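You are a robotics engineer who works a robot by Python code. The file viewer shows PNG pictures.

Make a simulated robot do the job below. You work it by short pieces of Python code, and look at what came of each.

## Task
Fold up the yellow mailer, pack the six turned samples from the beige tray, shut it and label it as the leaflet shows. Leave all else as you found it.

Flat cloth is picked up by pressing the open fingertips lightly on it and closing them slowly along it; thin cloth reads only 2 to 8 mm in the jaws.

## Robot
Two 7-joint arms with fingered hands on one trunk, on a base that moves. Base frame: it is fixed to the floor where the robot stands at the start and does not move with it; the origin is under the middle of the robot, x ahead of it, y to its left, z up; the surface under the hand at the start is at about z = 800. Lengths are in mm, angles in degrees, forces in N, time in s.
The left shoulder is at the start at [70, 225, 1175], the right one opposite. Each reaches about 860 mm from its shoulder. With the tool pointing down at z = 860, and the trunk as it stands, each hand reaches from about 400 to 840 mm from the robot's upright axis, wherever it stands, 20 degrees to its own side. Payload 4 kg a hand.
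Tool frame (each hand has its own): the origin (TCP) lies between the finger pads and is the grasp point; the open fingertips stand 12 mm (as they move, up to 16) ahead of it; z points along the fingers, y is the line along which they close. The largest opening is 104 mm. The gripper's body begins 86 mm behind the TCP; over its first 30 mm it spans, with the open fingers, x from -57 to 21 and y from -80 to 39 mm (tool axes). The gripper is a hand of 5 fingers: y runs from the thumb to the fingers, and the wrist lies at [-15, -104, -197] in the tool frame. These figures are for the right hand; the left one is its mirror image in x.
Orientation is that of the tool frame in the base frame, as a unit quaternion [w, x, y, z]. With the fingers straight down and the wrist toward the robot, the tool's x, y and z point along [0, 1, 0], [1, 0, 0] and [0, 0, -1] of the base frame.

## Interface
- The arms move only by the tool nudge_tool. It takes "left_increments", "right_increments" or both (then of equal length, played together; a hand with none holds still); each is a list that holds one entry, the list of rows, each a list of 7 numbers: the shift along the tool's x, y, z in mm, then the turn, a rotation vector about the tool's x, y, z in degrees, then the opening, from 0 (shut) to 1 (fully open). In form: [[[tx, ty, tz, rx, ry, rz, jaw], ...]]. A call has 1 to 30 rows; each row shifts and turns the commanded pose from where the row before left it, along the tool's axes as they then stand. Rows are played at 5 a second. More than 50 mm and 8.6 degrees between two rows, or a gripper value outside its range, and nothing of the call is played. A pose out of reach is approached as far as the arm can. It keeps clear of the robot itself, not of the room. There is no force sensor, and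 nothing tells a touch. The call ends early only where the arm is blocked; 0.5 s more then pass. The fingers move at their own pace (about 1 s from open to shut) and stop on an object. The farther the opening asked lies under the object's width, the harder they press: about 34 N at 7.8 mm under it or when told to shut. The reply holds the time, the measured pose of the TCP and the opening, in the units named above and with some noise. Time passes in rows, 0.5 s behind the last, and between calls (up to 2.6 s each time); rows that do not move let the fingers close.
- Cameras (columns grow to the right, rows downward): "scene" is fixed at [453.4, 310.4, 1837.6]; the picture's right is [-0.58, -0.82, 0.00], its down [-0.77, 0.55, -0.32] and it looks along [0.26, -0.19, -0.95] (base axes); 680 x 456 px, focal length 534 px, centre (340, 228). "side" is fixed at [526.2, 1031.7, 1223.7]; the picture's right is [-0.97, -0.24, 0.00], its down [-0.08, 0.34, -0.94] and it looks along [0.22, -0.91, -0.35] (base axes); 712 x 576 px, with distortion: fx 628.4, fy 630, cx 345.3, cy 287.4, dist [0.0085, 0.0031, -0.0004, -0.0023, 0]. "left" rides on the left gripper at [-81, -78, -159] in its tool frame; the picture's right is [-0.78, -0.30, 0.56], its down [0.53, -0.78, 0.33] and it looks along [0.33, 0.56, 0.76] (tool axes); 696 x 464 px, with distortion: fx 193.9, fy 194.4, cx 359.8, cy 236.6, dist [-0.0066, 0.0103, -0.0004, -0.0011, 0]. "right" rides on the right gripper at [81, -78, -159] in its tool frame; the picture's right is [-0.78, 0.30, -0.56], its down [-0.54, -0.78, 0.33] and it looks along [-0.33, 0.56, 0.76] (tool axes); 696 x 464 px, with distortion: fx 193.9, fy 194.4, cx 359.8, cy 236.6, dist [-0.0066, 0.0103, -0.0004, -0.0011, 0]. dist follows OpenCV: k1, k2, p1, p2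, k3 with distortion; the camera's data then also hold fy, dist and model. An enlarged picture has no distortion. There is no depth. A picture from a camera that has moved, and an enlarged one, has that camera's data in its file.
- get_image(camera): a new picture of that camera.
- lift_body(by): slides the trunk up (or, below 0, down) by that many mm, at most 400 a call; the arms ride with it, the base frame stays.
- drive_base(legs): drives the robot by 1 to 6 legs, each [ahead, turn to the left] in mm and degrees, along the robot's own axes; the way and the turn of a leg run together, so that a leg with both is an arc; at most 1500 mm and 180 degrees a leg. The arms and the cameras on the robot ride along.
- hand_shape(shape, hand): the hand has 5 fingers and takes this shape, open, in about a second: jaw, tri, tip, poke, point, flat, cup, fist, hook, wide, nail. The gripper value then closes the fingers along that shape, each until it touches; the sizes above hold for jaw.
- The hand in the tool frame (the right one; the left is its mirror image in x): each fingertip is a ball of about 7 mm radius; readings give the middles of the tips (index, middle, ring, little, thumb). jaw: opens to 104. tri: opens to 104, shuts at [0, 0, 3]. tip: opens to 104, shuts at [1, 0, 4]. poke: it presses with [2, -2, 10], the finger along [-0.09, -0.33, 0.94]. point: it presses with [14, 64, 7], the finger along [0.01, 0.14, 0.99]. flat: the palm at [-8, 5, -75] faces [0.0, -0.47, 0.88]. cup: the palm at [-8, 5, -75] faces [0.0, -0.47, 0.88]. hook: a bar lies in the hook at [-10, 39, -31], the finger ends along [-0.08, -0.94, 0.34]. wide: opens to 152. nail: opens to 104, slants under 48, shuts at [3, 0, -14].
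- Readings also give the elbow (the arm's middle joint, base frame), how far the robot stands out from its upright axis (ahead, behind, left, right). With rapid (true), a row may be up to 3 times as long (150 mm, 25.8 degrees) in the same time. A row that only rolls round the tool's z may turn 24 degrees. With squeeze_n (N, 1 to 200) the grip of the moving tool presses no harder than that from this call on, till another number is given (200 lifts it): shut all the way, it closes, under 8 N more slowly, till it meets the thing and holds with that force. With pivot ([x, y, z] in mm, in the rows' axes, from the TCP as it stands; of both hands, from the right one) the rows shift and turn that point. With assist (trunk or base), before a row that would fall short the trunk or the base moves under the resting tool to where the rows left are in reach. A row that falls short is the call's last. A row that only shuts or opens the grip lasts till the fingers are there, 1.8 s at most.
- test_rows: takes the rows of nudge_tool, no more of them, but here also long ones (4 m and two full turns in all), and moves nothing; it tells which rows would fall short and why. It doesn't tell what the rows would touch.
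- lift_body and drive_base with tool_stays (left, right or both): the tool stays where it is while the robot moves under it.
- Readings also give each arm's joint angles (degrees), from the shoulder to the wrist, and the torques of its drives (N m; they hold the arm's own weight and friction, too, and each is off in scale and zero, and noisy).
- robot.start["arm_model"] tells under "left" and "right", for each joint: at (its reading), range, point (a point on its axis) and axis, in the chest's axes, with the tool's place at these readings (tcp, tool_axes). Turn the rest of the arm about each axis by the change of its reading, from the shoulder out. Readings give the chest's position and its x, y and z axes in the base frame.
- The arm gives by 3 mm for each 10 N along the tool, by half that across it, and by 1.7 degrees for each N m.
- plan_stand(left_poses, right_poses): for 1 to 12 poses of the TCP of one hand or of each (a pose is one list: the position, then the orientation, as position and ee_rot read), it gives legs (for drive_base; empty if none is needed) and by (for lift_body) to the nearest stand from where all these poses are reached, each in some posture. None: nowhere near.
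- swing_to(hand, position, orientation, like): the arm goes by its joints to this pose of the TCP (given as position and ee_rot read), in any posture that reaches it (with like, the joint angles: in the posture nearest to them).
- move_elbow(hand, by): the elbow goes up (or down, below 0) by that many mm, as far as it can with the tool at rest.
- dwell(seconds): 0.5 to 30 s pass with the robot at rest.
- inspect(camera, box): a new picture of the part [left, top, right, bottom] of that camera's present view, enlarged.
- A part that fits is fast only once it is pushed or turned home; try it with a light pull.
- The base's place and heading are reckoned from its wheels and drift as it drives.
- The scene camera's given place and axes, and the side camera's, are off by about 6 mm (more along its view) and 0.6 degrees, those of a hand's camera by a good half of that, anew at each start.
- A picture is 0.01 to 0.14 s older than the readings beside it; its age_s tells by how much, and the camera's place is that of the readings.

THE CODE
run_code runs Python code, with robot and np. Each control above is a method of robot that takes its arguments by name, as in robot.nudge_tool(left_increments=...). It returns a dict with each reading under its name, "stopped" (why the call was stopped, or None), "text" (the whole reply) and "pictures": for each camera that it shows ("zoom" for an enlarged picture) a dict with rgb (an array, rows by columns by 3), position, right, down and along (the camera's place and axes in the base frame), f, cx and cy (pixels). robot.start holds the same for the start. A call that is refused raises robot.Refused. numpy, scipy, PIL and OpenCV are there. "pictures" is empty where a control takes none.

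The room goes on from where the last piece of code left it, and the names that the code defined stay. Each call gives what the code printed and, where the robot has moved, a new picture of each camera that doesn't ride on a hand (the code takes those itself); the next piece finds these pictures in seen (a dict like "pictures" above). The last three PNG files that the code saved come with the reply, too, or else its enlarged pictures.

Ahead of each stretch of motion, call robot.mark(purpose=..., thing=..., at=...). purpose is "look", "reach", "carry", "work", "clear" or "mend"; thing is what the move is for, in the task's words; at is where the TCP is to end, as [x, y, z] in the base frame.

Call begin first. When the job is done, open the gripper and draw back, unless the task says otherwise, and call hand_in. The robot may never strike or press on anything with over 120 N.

Request:
begin()

```text
The code runs in /workdir/runs/start0.
clock: 0.0
left_position: [475.4, 165.5, 941.6]
left_ee_rot: [0.0, 0.707, 0.707, 0.0]
left_gripper_width: 103.6
left_shape: jaw
left_fingertips: [[-6.1, 58.3, 2.8], [11.7, 58.5, 4.4], [28.1, 60.7, 0.0], [42.8, 57.6, -18.3], [-0.4, -59.2, 1.5]]
left_joint angles: [24.5, 11.3, -16.1, 130.3, 7.8, -114.8, 21.6]
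left_joint torques: [7.99, 0.76, 2.32, 5.41, -0.11, 0.84, -0.05]
left_elbow: [222.6, 282.3, 886.4]
right_position: [422.9, -223.2, 983.6]
right_ee_rot: [-0.001, 0.708, 0.707, 0.0]
right_gripper_width: 103.7
right_shape: jaw
right_fingertips: [[6.7, 57.9, 2.5], [-10.7, 59.1, 3.3], [-27.8, 59.6, 0.2], [-43.0, 57.9, -19.0], [1.1, -58.7, 2.0]]
right_joint angles: [52.4, 62.7, -46.7, 141.6, 51.6, -94.2, 65.0]
right_joint torques: [10.03, 3.99, 4.03, -0.18, -0.56, 0.42, 0.06]
right_elbow: [209.0, -514.6, 1083.6]
trunk travel left (down, up): [-670.0, 270.0]
robot x, y, heading: [1.9, 1.6, 0.0]
stands out: [551.0, 270.0, 347.0, 583.0]
chest position: [-0.5, -0.1, 1175.5]
chest axes: [[1.0, 0.0, -0.0001], [0.0, 1.0, 0.0001], [0.0001, -0.0001, 1.0]]
at 0 s; pictures: scene, side
```

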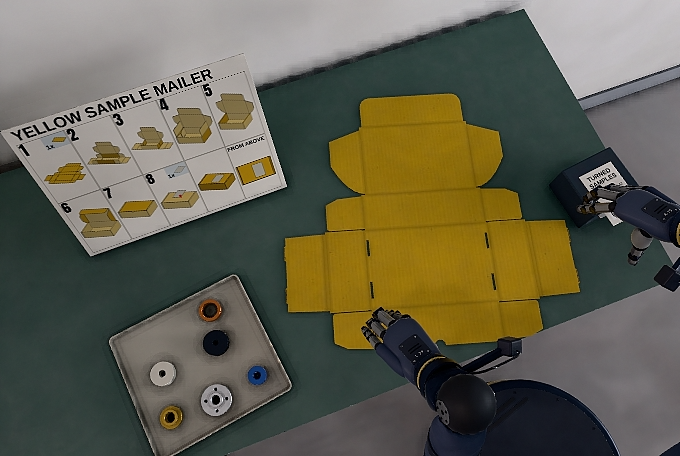

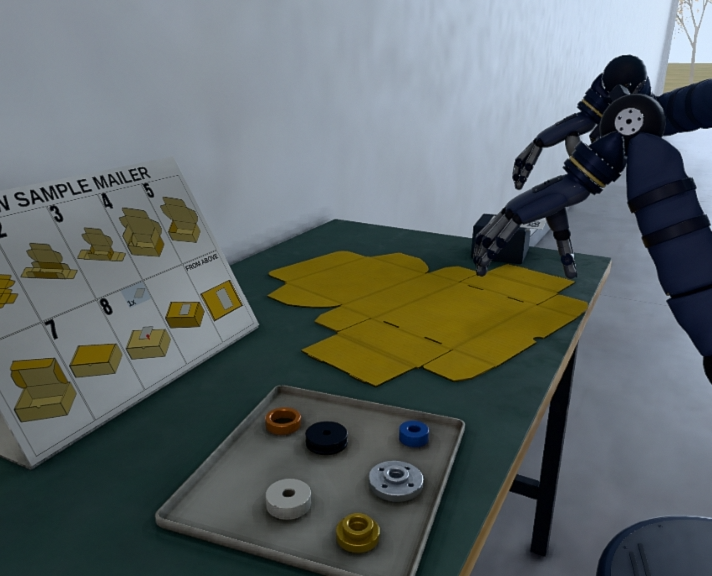

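```python
from PIL import Image
import json
print(robot.start.keys())
def save(p,name): Image.fromarray(p['rgb'] if isinstance(p,dict) else p).save(name)
r=robot.inspect(camera='scene',box=[0,50,150,170]); save(r['pictures']['zoom'],'a.png')
print(r['text']); print({k:(v.shape if k=='rgb' else v) for k,v in r['pictures']['zoom'].items()})
r=robot.inspect(camera='scene',box=[130,50,290,170]); save(r['pictures']['zoom'],'b.png')
r=robot.inspect(camera='scene',box=[50,140,290,260]); save(r['pictures']['zoom'],'c.png')
print(robot.start['arm_model'])
```

```text
dict_keys(['stopped', 'text', 'clock', 'left_position', 'left_ee_rot', 'left_gripper_width', 'left_shape', 'left_fingertips', 'left_joint angles', 'left_joint torques', 'left_elbow', 'right_position', 'right_ee_rot', 'right_gripper_width', 'right_shape', 'right_fingertips', 'right_joint angles', 'right_joint torques', 'right_elbow', 'trunk travel left (down, up)', 'robot x, y, heading', 'stands out', 'chest position', 'chest axes', 'pictures', 'arm_model'])
3.80 times; it has an f, cx and cy of its own
{'position': array([ 453.4,  310.4, 1837.6]), 'right': array([-0.5781, -0.816 ,  0.    ]), 'down': array([-0.7725,  0.5473, -0.3221]), 'along': array([ 0.2628, -0.1862, -0.9467]), 'f': 2029.0, 'cx': 1292.0, 'cy': 676.4, 'age_s': 0.034, 'rgb': (456, 680, 3)}
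{'left': {'at': [24.46, 11.31, -16.1, 130.32, 7.83, -114.83, 21.61], 'range': [[-66.0, 170.0], [-23.0, 147.0], [-147.0, 147.0], [2.0, 144.0], [-164.0, 164.0], [-115.0, 115.0], [-172.0, 172.0]], 'point': [[69.8, 155.1, 0.1], [69.8, 225.1, 0.1], [110.0, 244.5, -88.3], [221.8, 284.4, -287.5], [281.4, 250.7, -213.0], [370.2, 180.2, -35.2], [403.3, 180.2, -79.1]], 'axis': [[0.0, -1.0, 0.0001], [0.9102, 0.0, 0.4142], [-0.4062, -0.1961, 0.8925], [-0.1744, -0.9421, -0.2863], [-0.4212, 0.3342, -0.8432], [-0.294, -0.9297, -0.2216], [-0.6019, 0.0, 0.7986]], 'slides': [False, False, False, False, False, False, False], 'tcp': [474.6, 165.2, -232.5], 'tool_axes': [[-0.0001, 1.0, 0.0], [1.0, 0.0001, 0.0001], [0.0001, 0.0, -1.0]]}, 'right': {'at': [52.43, 62.67, -46.66, 141.57, 51.56, -94.25, 64.98], 'range': [[-66.0, 170.0], [-23.0, 147.0], [-147.0, 147.0], [2.0, 144.0], [-164.0, 164.0], [-115.0, 115.0], [-172.0, 172.0]], 'point': [[69.8, -154.9, 0.1], [69.8, -224.9, 0.1], [105.9, -312.9, -27.6], [208.6, -511.4, -89.2], [256.7, -427.6, -59.4], [318.5, -237.1, 6.5], [351.6, -237.2, -37.4]], 'axis': [[0.0, -1.0, 0.0001], [-0.6096, -0.0001, -0.7927], [0.364, -0.8884, -0.2798], [-0.0399, -0.315, 0.9482], [0.2932, 0.9035, 0.3125], [0.7234, -0.4234, 0.5454], [0.6017, -0.001, -0.7987]], 'slides': [False, False, False, False, False, False, False], 'tcp': [423.0, -222.3, -190.8], 'tool_axes': [[0.001, 1.0, -0.0005], [1.0, -0.001, -0.0002], [-0.0002, -0.0005, -1.0]]}}
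at 0 s; pictures: a.png, b.png, c.png
```

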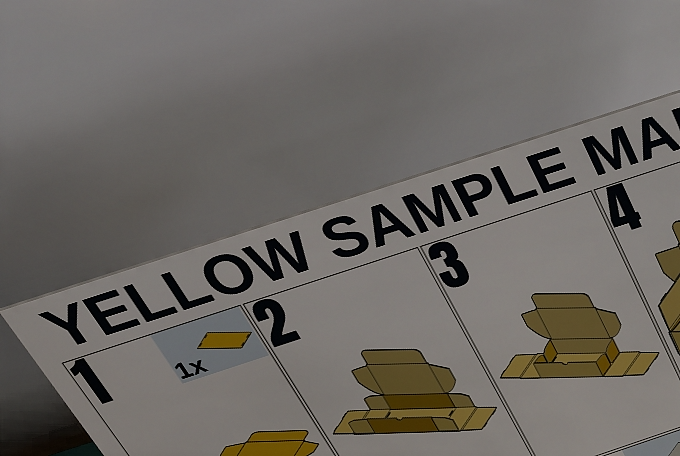

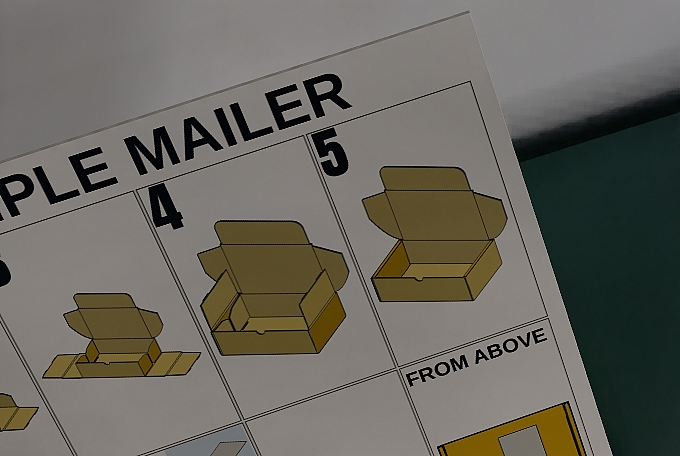

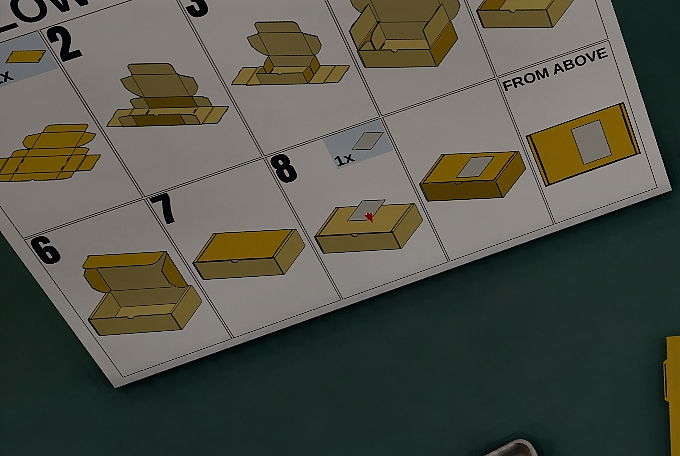

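```python
import cv2
def zoom(cam,box,name=None,gain=1.0,sc=1):
    r=robot.inspect(camera=cam,box=box); p=r['pictures']['zoom']
    if name:
        im=np.clip(p['rgb'].astype(float)*gain,0,255).astype(np.uint8)
        if sc!=1: im=cv2.resize(im,None,fx=sc,fy=sc,interpolation=cv2.INTER_CUBIC)
        save(im,name)
    return p
zoom('scene',[40,125,135,195],'a.png',1.8,2)
zoom('scene',[120,85,215,160],'b.png',1.8,2)
zoom('scene',[190,80,280,140],'c.png',1.8,2)
```

```text
at 0 s; pictures: a.png, b.png, c.png
```

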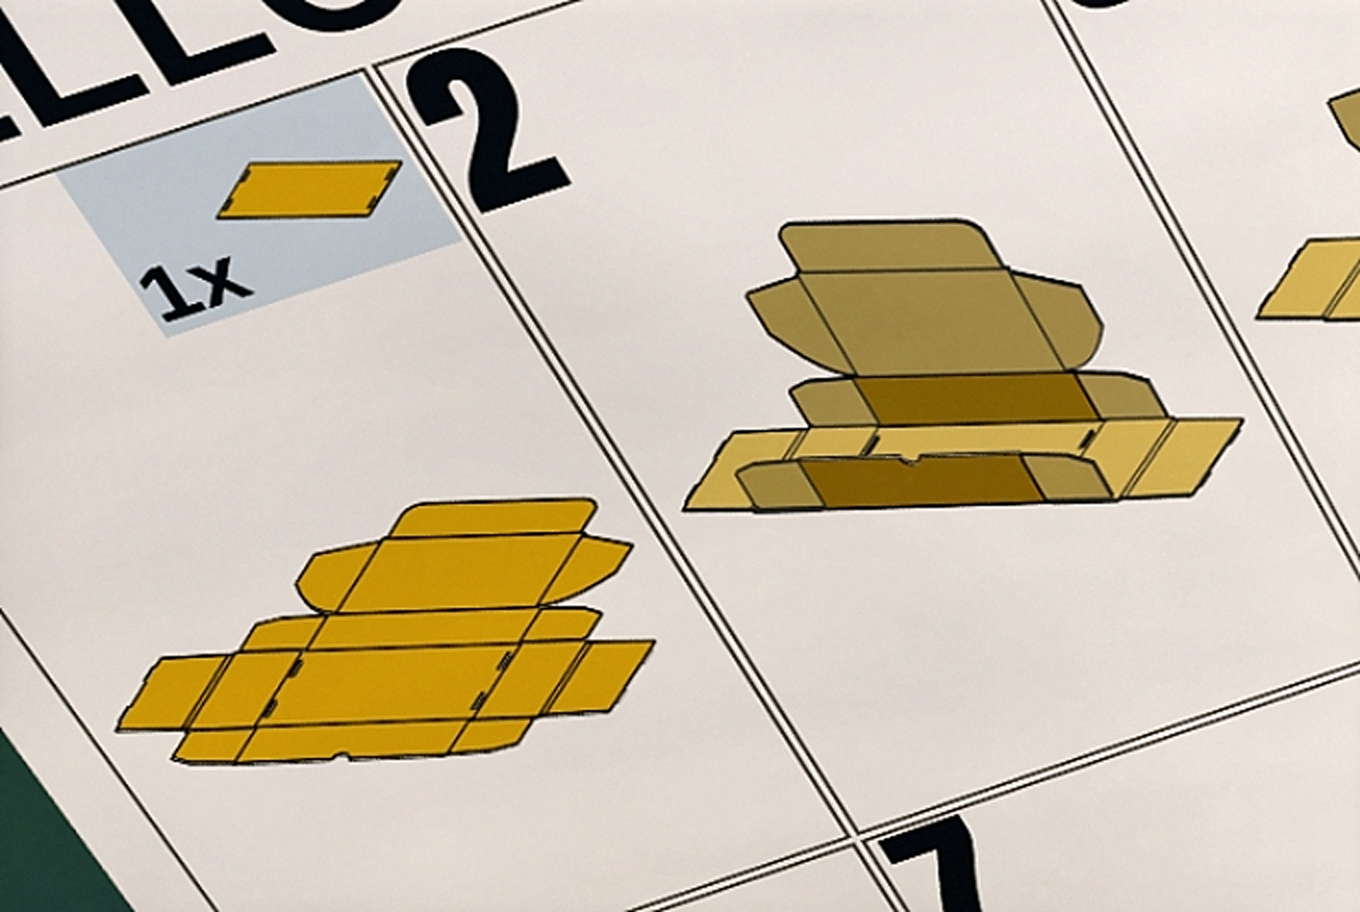

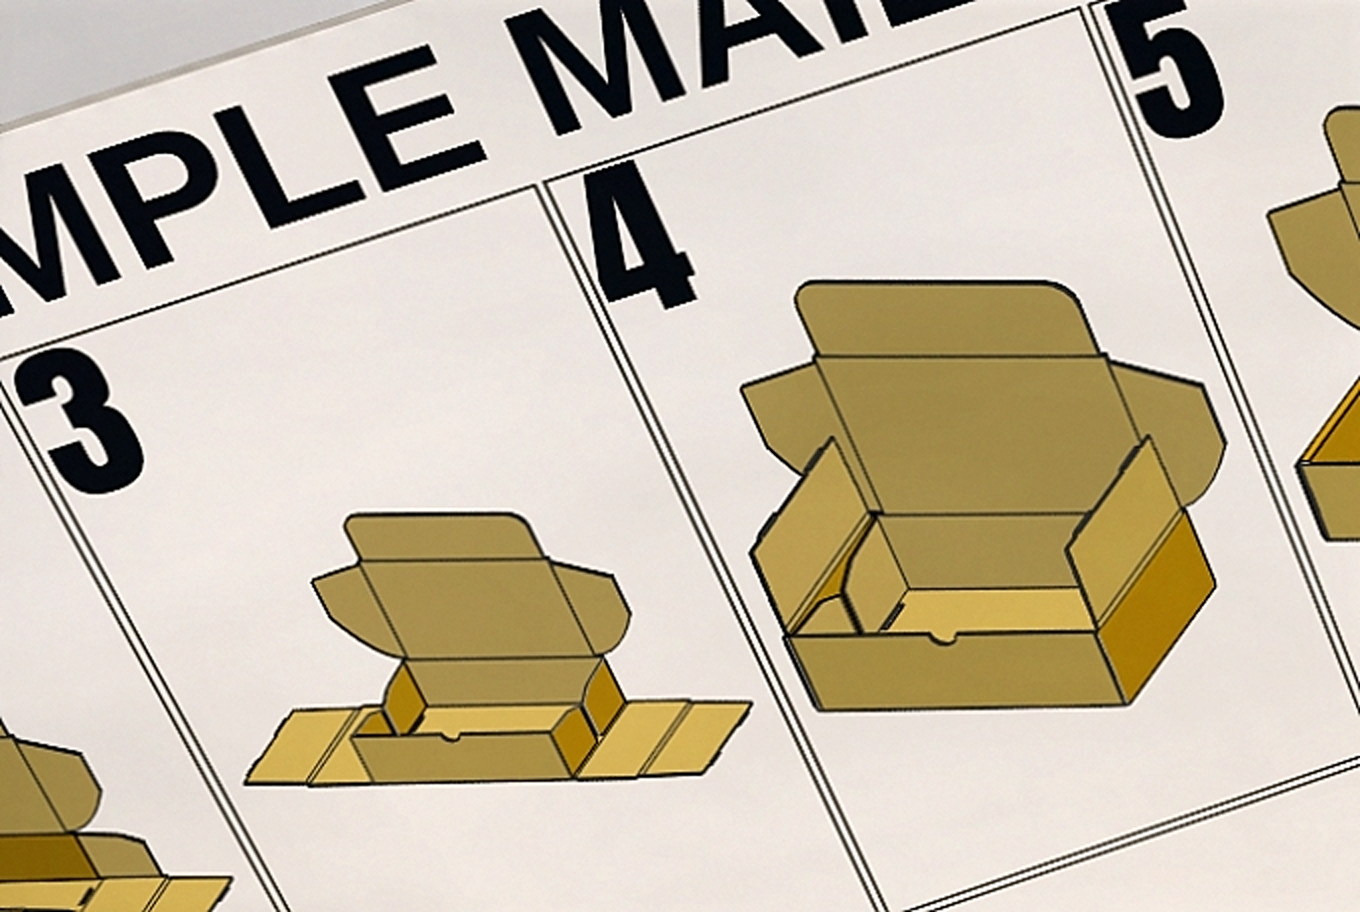

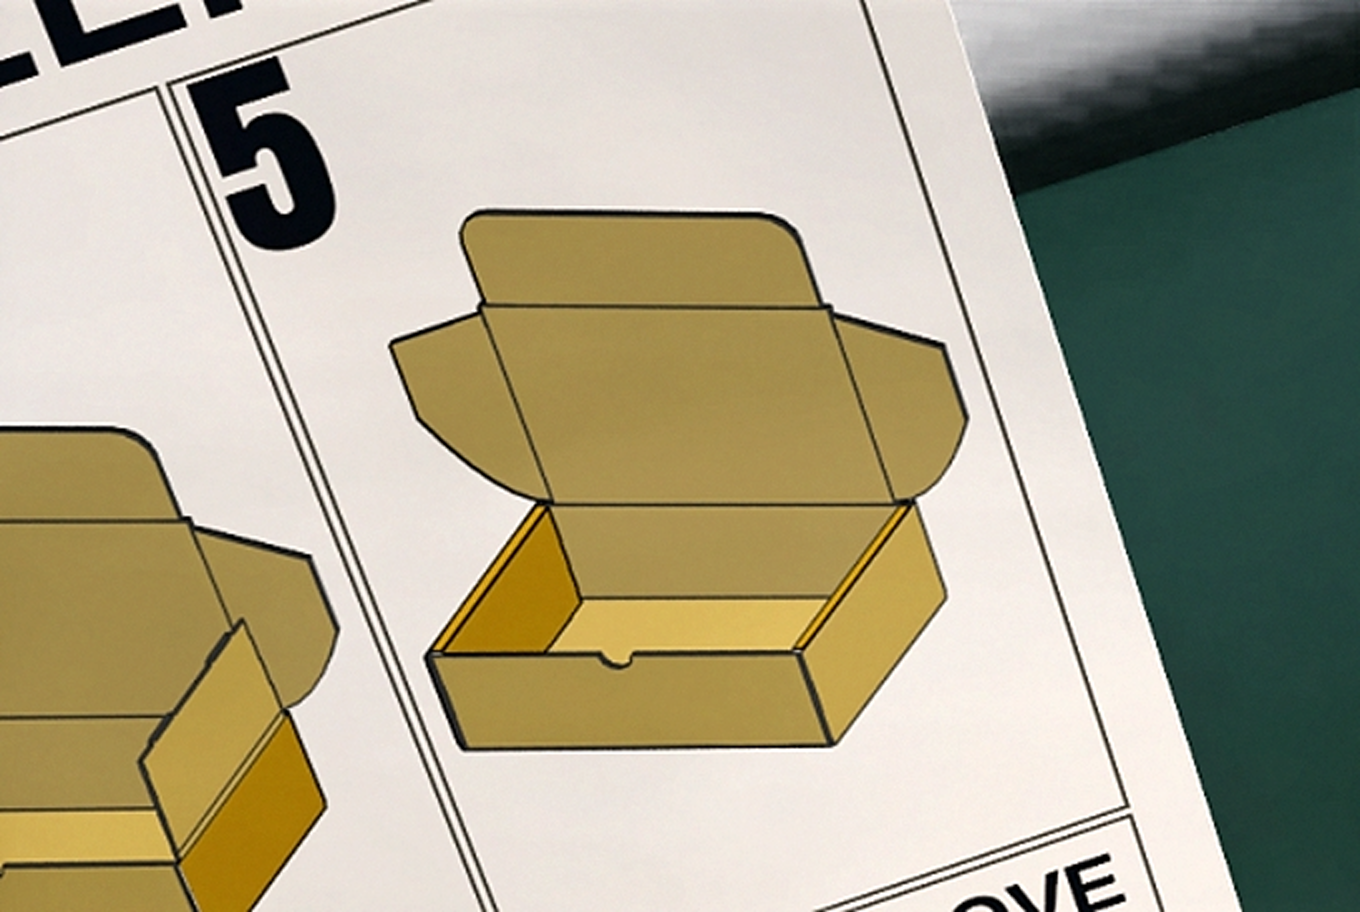

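```python
zoom('scene',[65,185,165,250],'a.png',1.8,2)
zoom('scene',[140,155,240,220],'b.png',1.8,2)
zoom('scene',[200,135,290,200],'c.png',1.8,2)
```

```text
at 0 s; pictures: a.png, b.png, c.png
```

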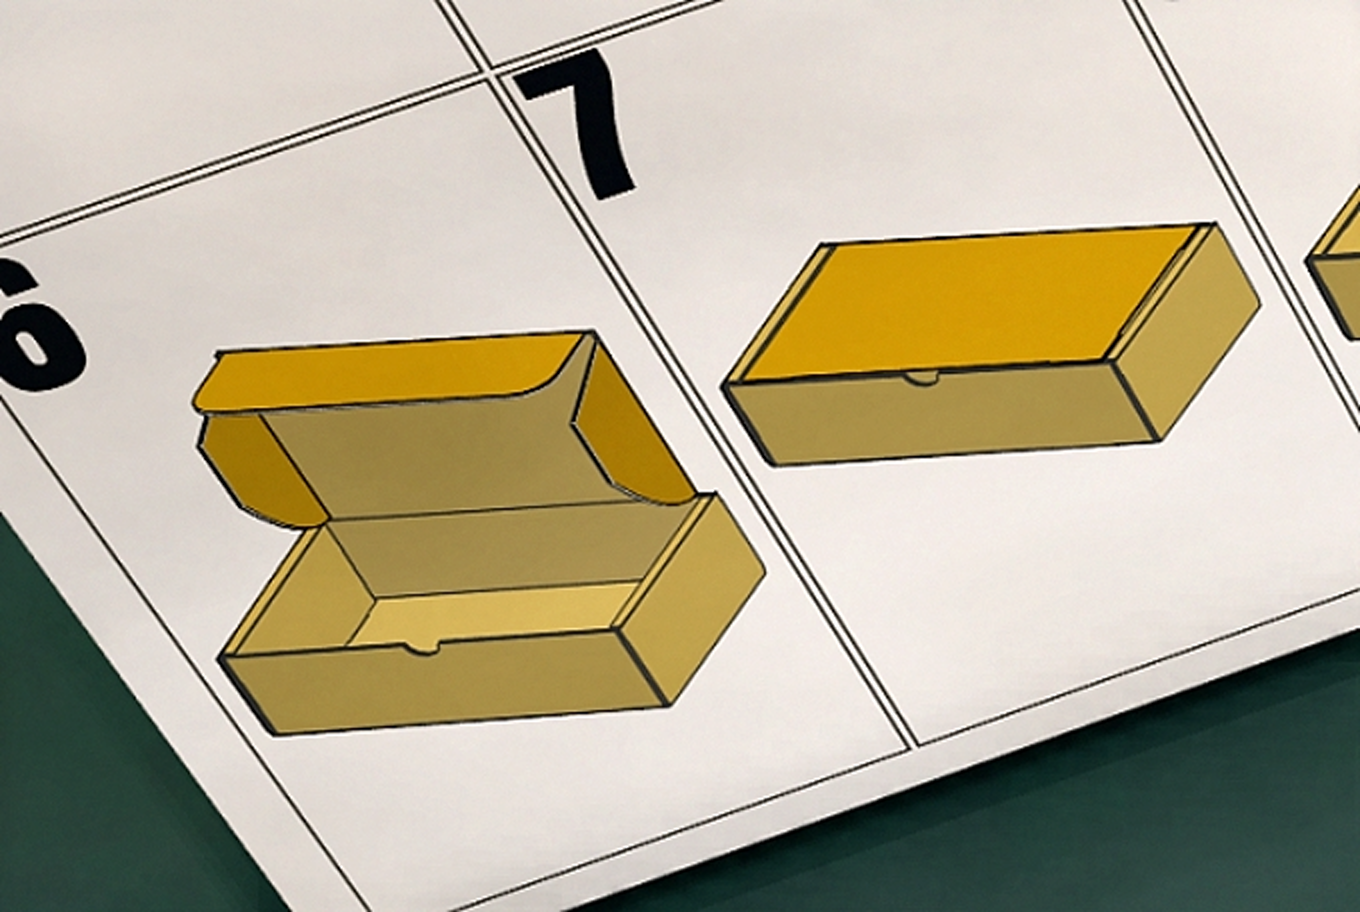

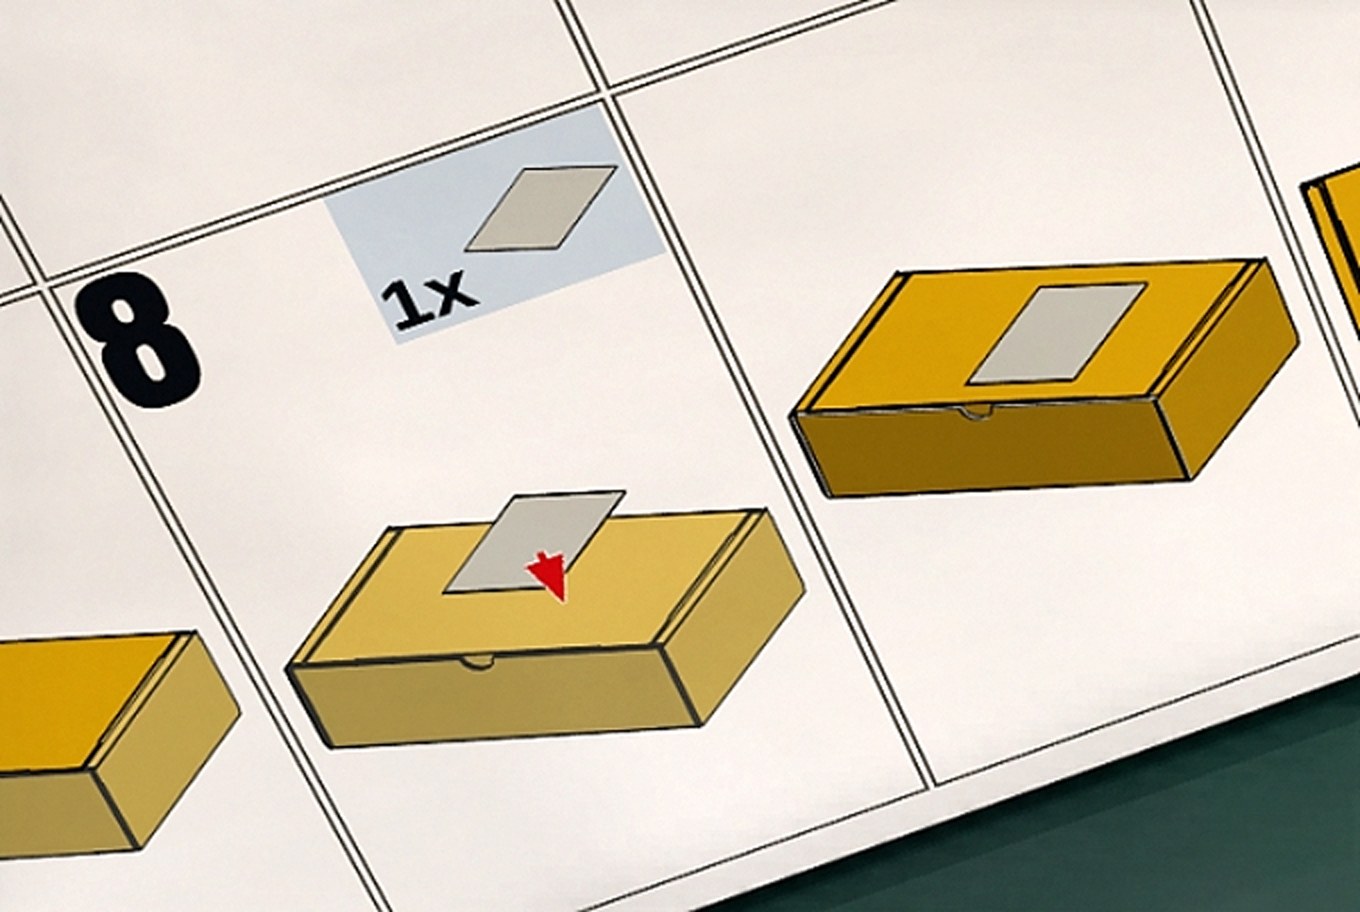

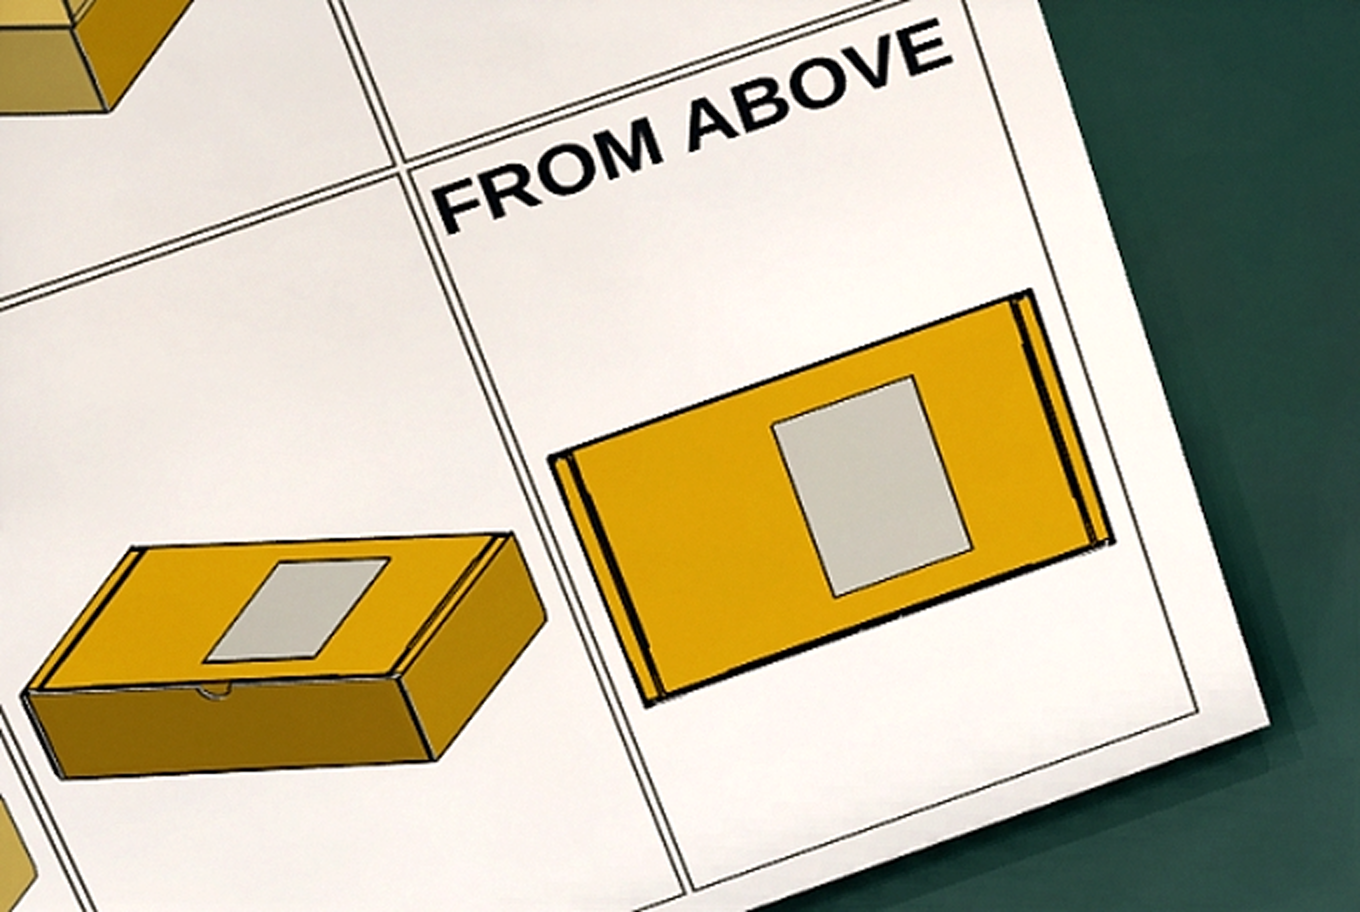

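```python
zoom('scene',[270,80,600,360],'a.png',1.5,2)
zoom('scene',[540,135,680,250],'b.png',1.8,2)
zoom('side',[250,200,620,400],'c.png',1.5,2)
```

```text
at 0 s; pictures: a.png, b.png, c.png
```

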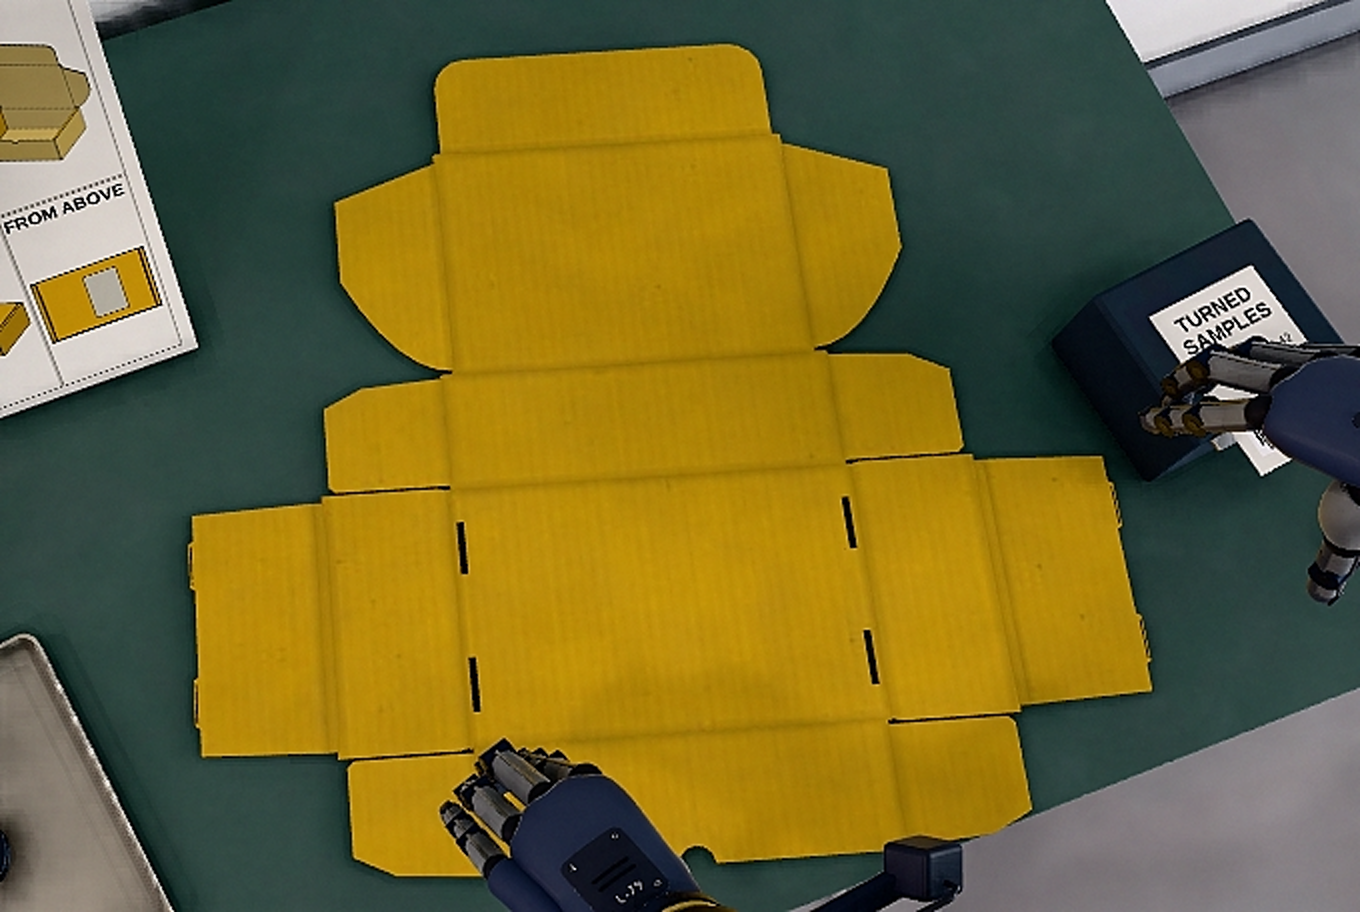

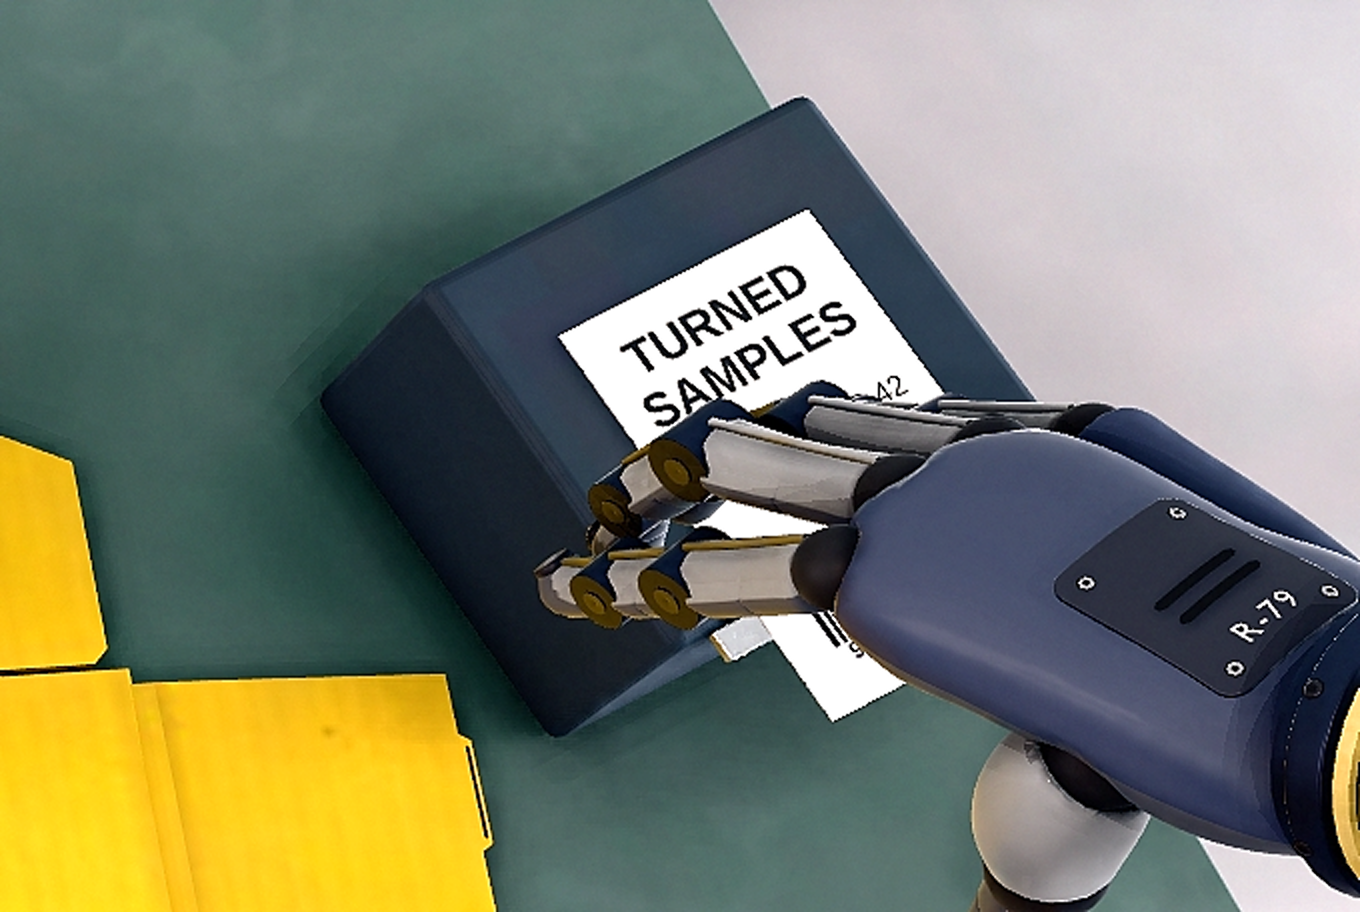

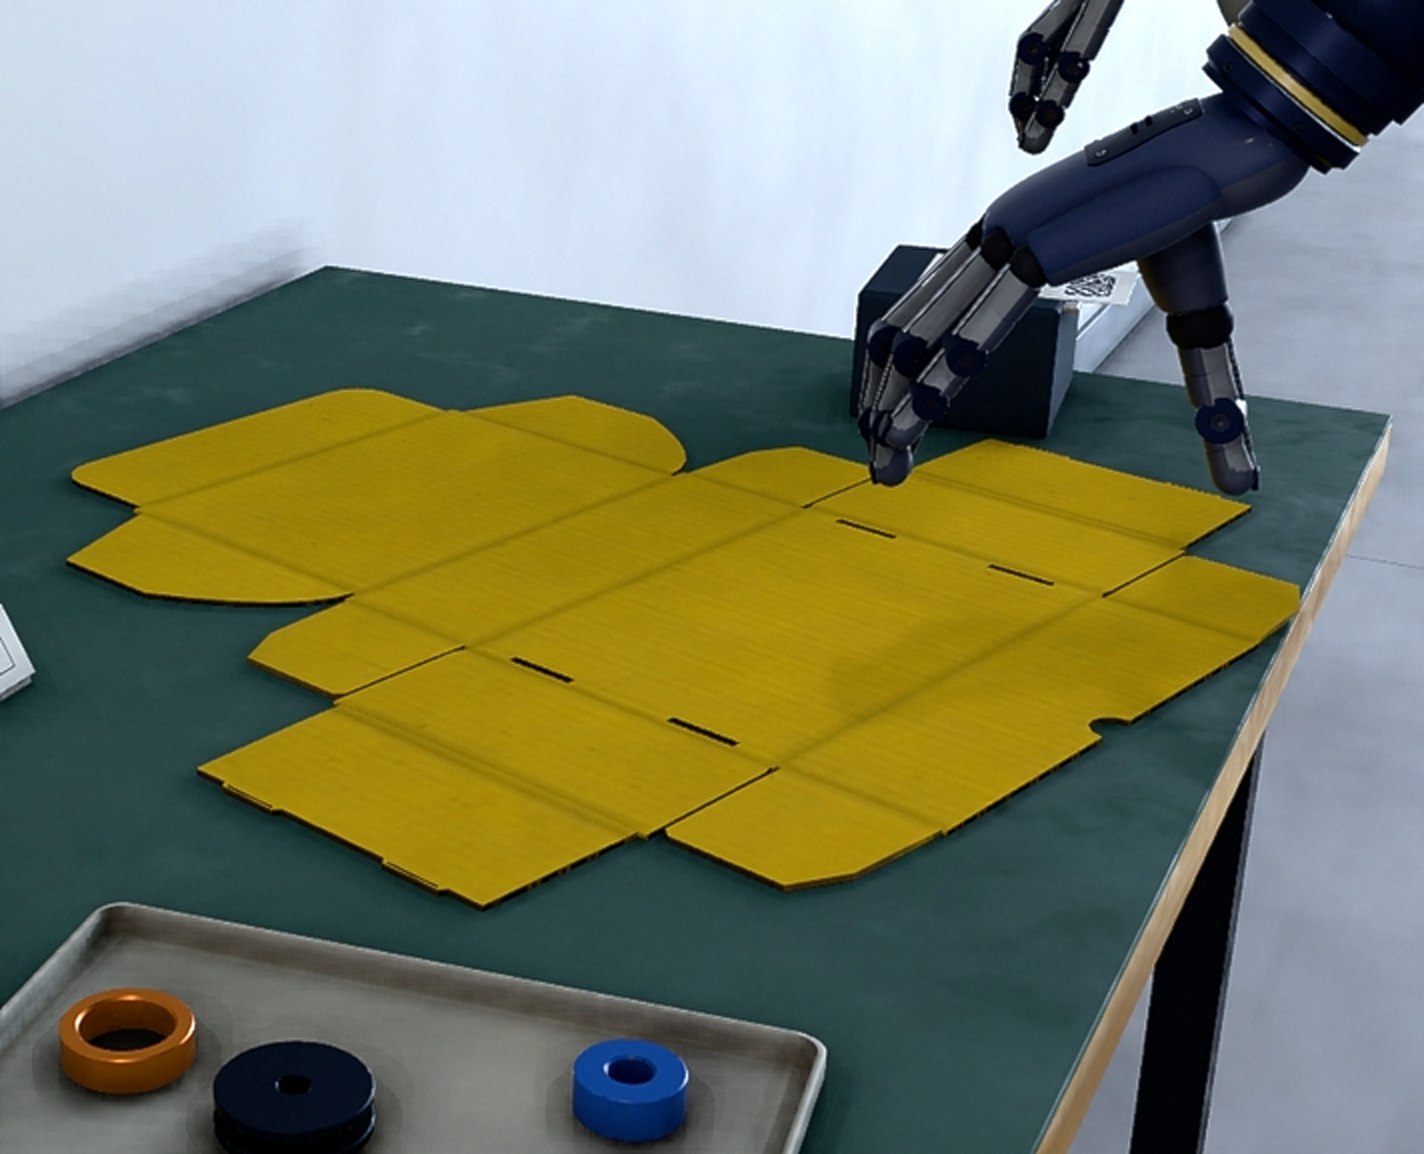

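```python
S0=robot.start['pictures']
for k,v in S0.items(): print(k,{a:b for a,b in v.items() if a!='rgb'})
L0=robot.get_image(camera='left')['pictures']['left']; R0=robot.get_image(camera='right')['pictures']['right']
for v in (L0,R0): print({a:b for a,b in v.items() if a!='rgb'})
save(cv2.resize(L0['rgb'],None,fx=2,fy=2,interpolation=cv2.INTER_CUBIC),'a.png');save(cv2.resize(R0['rgb'],None,fx=2,fy=2,interpolation=cv2.INTER_CUBIC),'b.png')
def camR(p): 
    M=np.array([p['right'],p['down'],p['along']],float); U,_,Vt=np.linalg.svd(M); return U@Vt
def proj(p,P):
    P=np.atleast_2d(np.array(P,float)); q=(P-np.array(p['position']))@camR(p).T
    x=q[:,0]/q[:,2]; y=q[:,1]/q[:,2]
    if p.get('dist') is not None:
        k1,k2,p1,p2,k3=p['dist']; r2=x*x+y*y; s=1+k1*r2+k2*r2**2+k3*r2**3
        x,y=x*s+2*p1*x*y+p2*(r2+2*x*x), y*s+p1*(r2+2*y*y)+2*p2*x*y
    return np.c_[p['f']*x+p['cx'],p.get('fy',p['f'])*y+p['cy']]
def ray(p,u,v):
    x=(u-p['cx'])/p['f']; y=(v-p['cy'])/p.get('fy',p['f'])
    if p.get('dist') is not None:
        x,y=cv2.undistortPoints(np.array([[[x,y]]],float),np.eye(3),np.array(p['dist'],float))[0,0]
    d=camR(p).T@np.array([x,y,1.]); return np.array(p['position'],float),d/np.linalg.norm(d)
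def onz(p,u,v,z):
    o,d=ray(p,u,v); return o+d*(z-o[2])/d[2]
def tri(rs):
    A=np.zeros((3,3));b=np.zeros(3)
    for o,d in rs:
        M=np.eye(3)-np.outer(d,d);A+=M;b+=M@o
    X=np.linalg.solve(A,b); return X,[round(float(np.linalg.norm(np.cross(X-o,d))),1) for o,d in rs]
def ortho(p,z,x0,x1,y0,y1,s=1.5):
    xs=np.arange(x1,x0,-1/s); ys=np.arange(y1,y0,-1/s)
    X,Y=np.meshgrid(xs,ys,indexing='ij'); uv=proj(p,np.c_[X.ravel(),Y.ravel(),np.full(X.size,z)]).astype(np.float32)
    return cv2.remap(p['rgb'],uv[:,0].reshape(X.shape),uv[:,1].reshape(X.shape),cv2.INTER_CUBIC)
im=ortho(S0['scene'],800,250,1150,-500,850,1.0).copy()
for x in range(300,1150,100): cv2.line(im,(0,1150-x),(1350,1150-x),(255,255,255),1); cv2.putText(im,str(x),(0,1150-x),0,.5,(255,0,0))
for y in range(-400,850,100): cv2.line(im,(850-y,0),(850-y,900),(255,255,255),1); cv2.putText(im,str(y),(850-y,15),0,.5,(255,0,0))
save(im,'c.png')
```

```text
scene {'position': array([ 453.4,  310.4, 1837.6]), 'right': array([-0.5781, -0.816 ,  0.    ]), 'down': array([-0.7725,  0.5473, -0.3221]), 'along': array([ 0.2628, -0.1862, -0.9467]), 'f': 534.0, 'cx': 340.0, 'cy': 228.0, 'age_s': 0.034}
right {'position': array([ 345.6, -140.3, 1141.8]), 'right': array([ 0.2959, -0.7766,  0.5561]), 'down': array([-0.7782, -0.5337, -0.3312]), 'along': array([ 0.554 , -0.3348, -0.7623]), 'f': 193.9, 'cx': 359.8, 'cy': 236.6, 'fy': 194.4, 'dist': array([-0.0066,  0.0103, -0.0004, -0.0011,  0.    ]), 'model': 'radial', 'age_s': 0.03}
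left {'position': array([ 395.6,   83.7, 1100.7]), 'right': array([-0.2954, -0.7761, -0.5572]), 'down': array([-0.7764,  0.5349, -0.3332]), 'along': array([ 0.5566,  0.3343, -0.7605]), 'f': 193.9, 'cx': 359.8, 'cy': 236.6, 'fy': 194.4, 'dist': array([-0.0066,  0.0103, -0.0004, -0.0011,  0.    ]), 'model': 'radial', 'age_s': 0.042}
side {'position': array([ 526.2, 1031.7, 1223.7]), 'right': array([-0.9717, -0.2361,  0.    ]), 'down': array([-0.0831,  0.3421, -0.936 ]), 'along': array([ 0.2209, -0.9095, -0.3521]), 'f': 628.4, 'cx': 345.3, 'cy': 287.4, 'fy': 630.0, 'dist': array([ 0.0085,  0.0031, -0.0004, -0.0023,  0.    ]), 'model': 'radial', 'age_s': 0.045}
{'position': array([ 395.6,   83.7, 1100.7]), 'right': array([-0.2954, -0.7761, -0.5572]), 'down': array([-0.7764,  0.5349, -0.3332]), 'along': array([ 0.5566,  0.3343, -0.7605]), 'f': 193.9, 'cx': 359.8, 'cy': 236.6, 'fy': 194.4, 'dist': array([-0.0066,  0.0103, -0.0004, -0.0011,  0.    ]), 'model': 'radial', 'age_s': 0.042}
{'position': array([ 345.6, -140.3, 1141.8]), 'right': array([ 0.2959, -0.7766,  0.5561]), 'down': array([-0.7782, -0.5337, -0.3312]), 'along': array([ 0.554 , -0.3348, -0.7623]), 'f': 193.9, 'cx': 359.8, 'cy': 236.6, 'fy': 194.4, 'dist': array([-0.0066,  0.0103, -0.0004, -0.0011,  0.    ]), 'model': 'radial', 'age_s': 0.03}
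at 0 s; pictures: a.png, b.png, c.png
```

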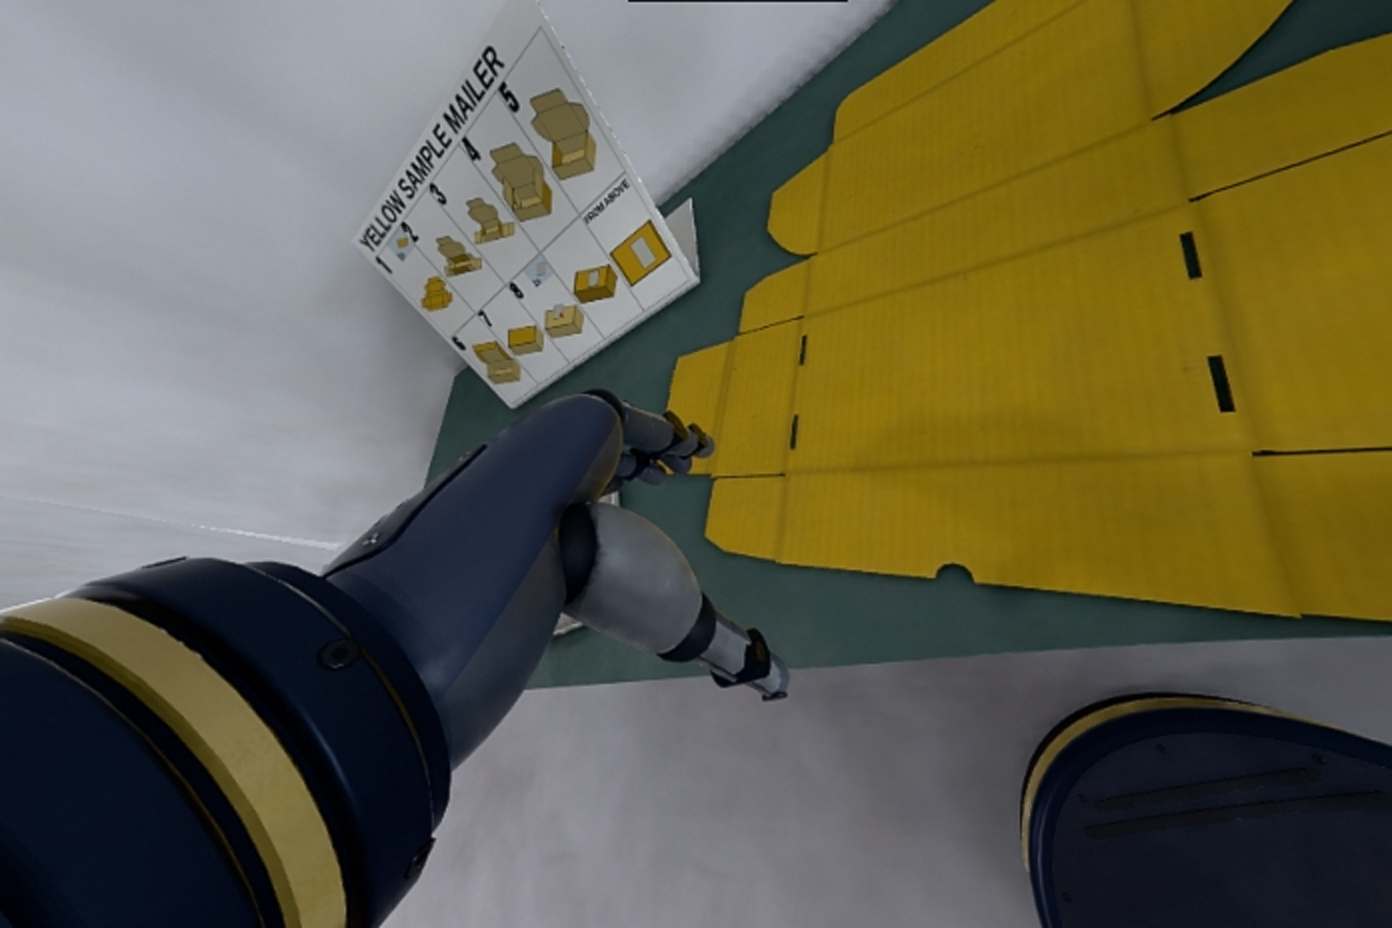

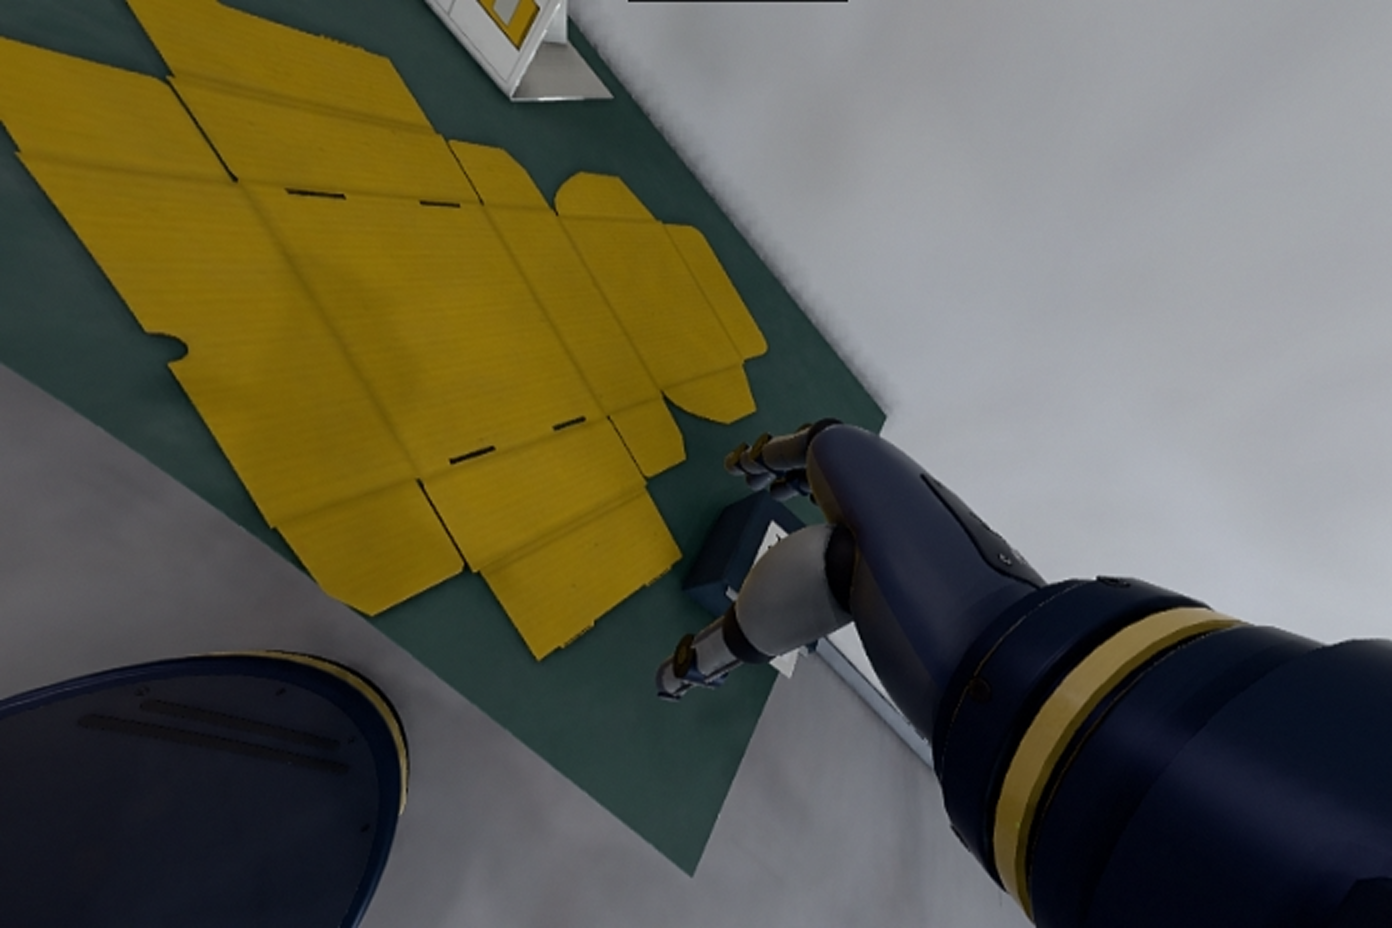

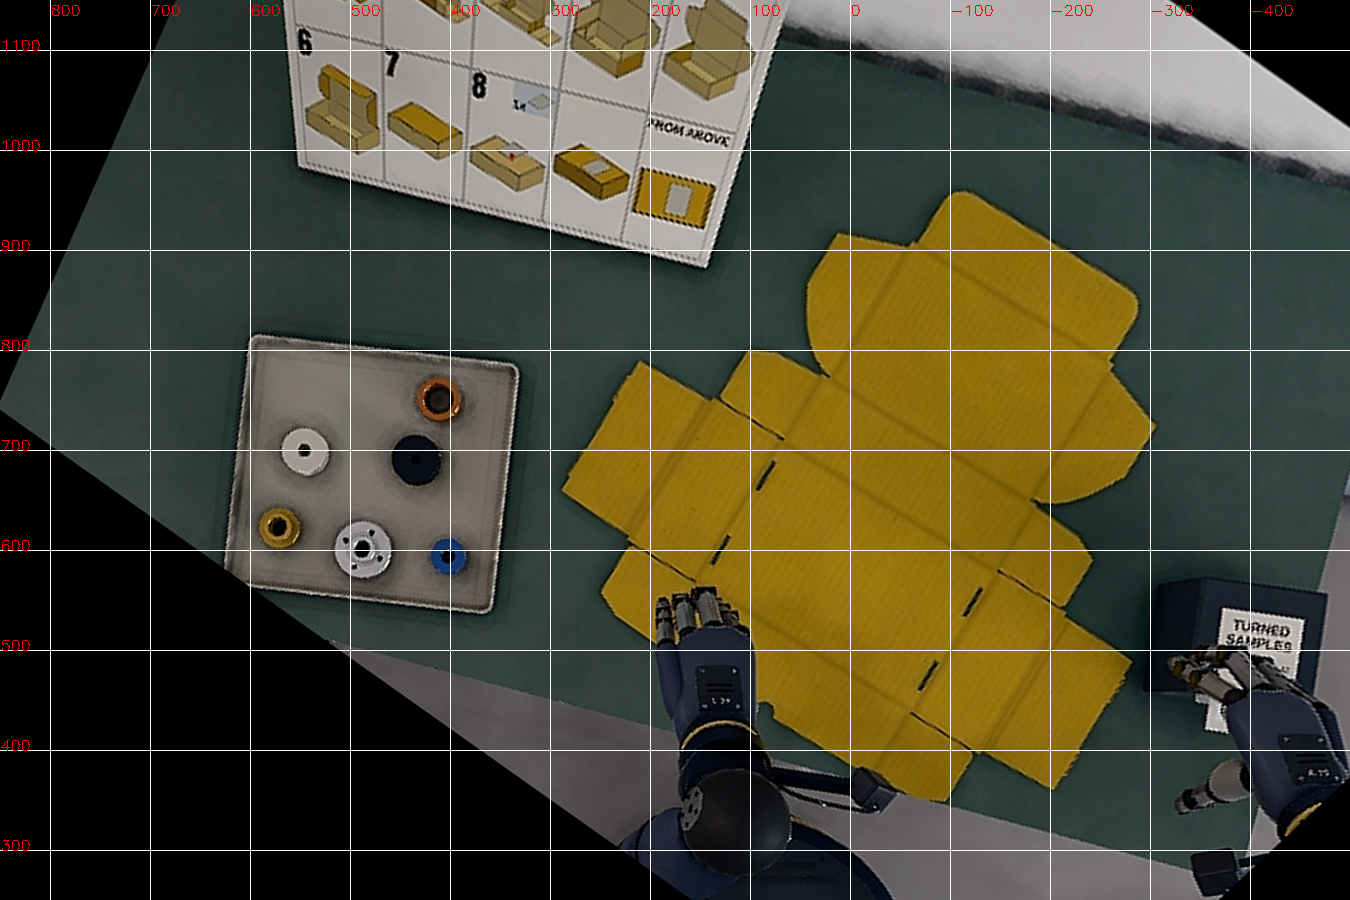

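```python
zoom('side',[295,310,420,400],'a.png',1.6,1.7)
zoom('side',[465,200,595,290],'b.png',2.0,1.7)
zoom('side',[410,300,600,390],'c.png',1.6,1.7)
```

```text
at 0 s; pictures: a.png, b.png, c.png
```

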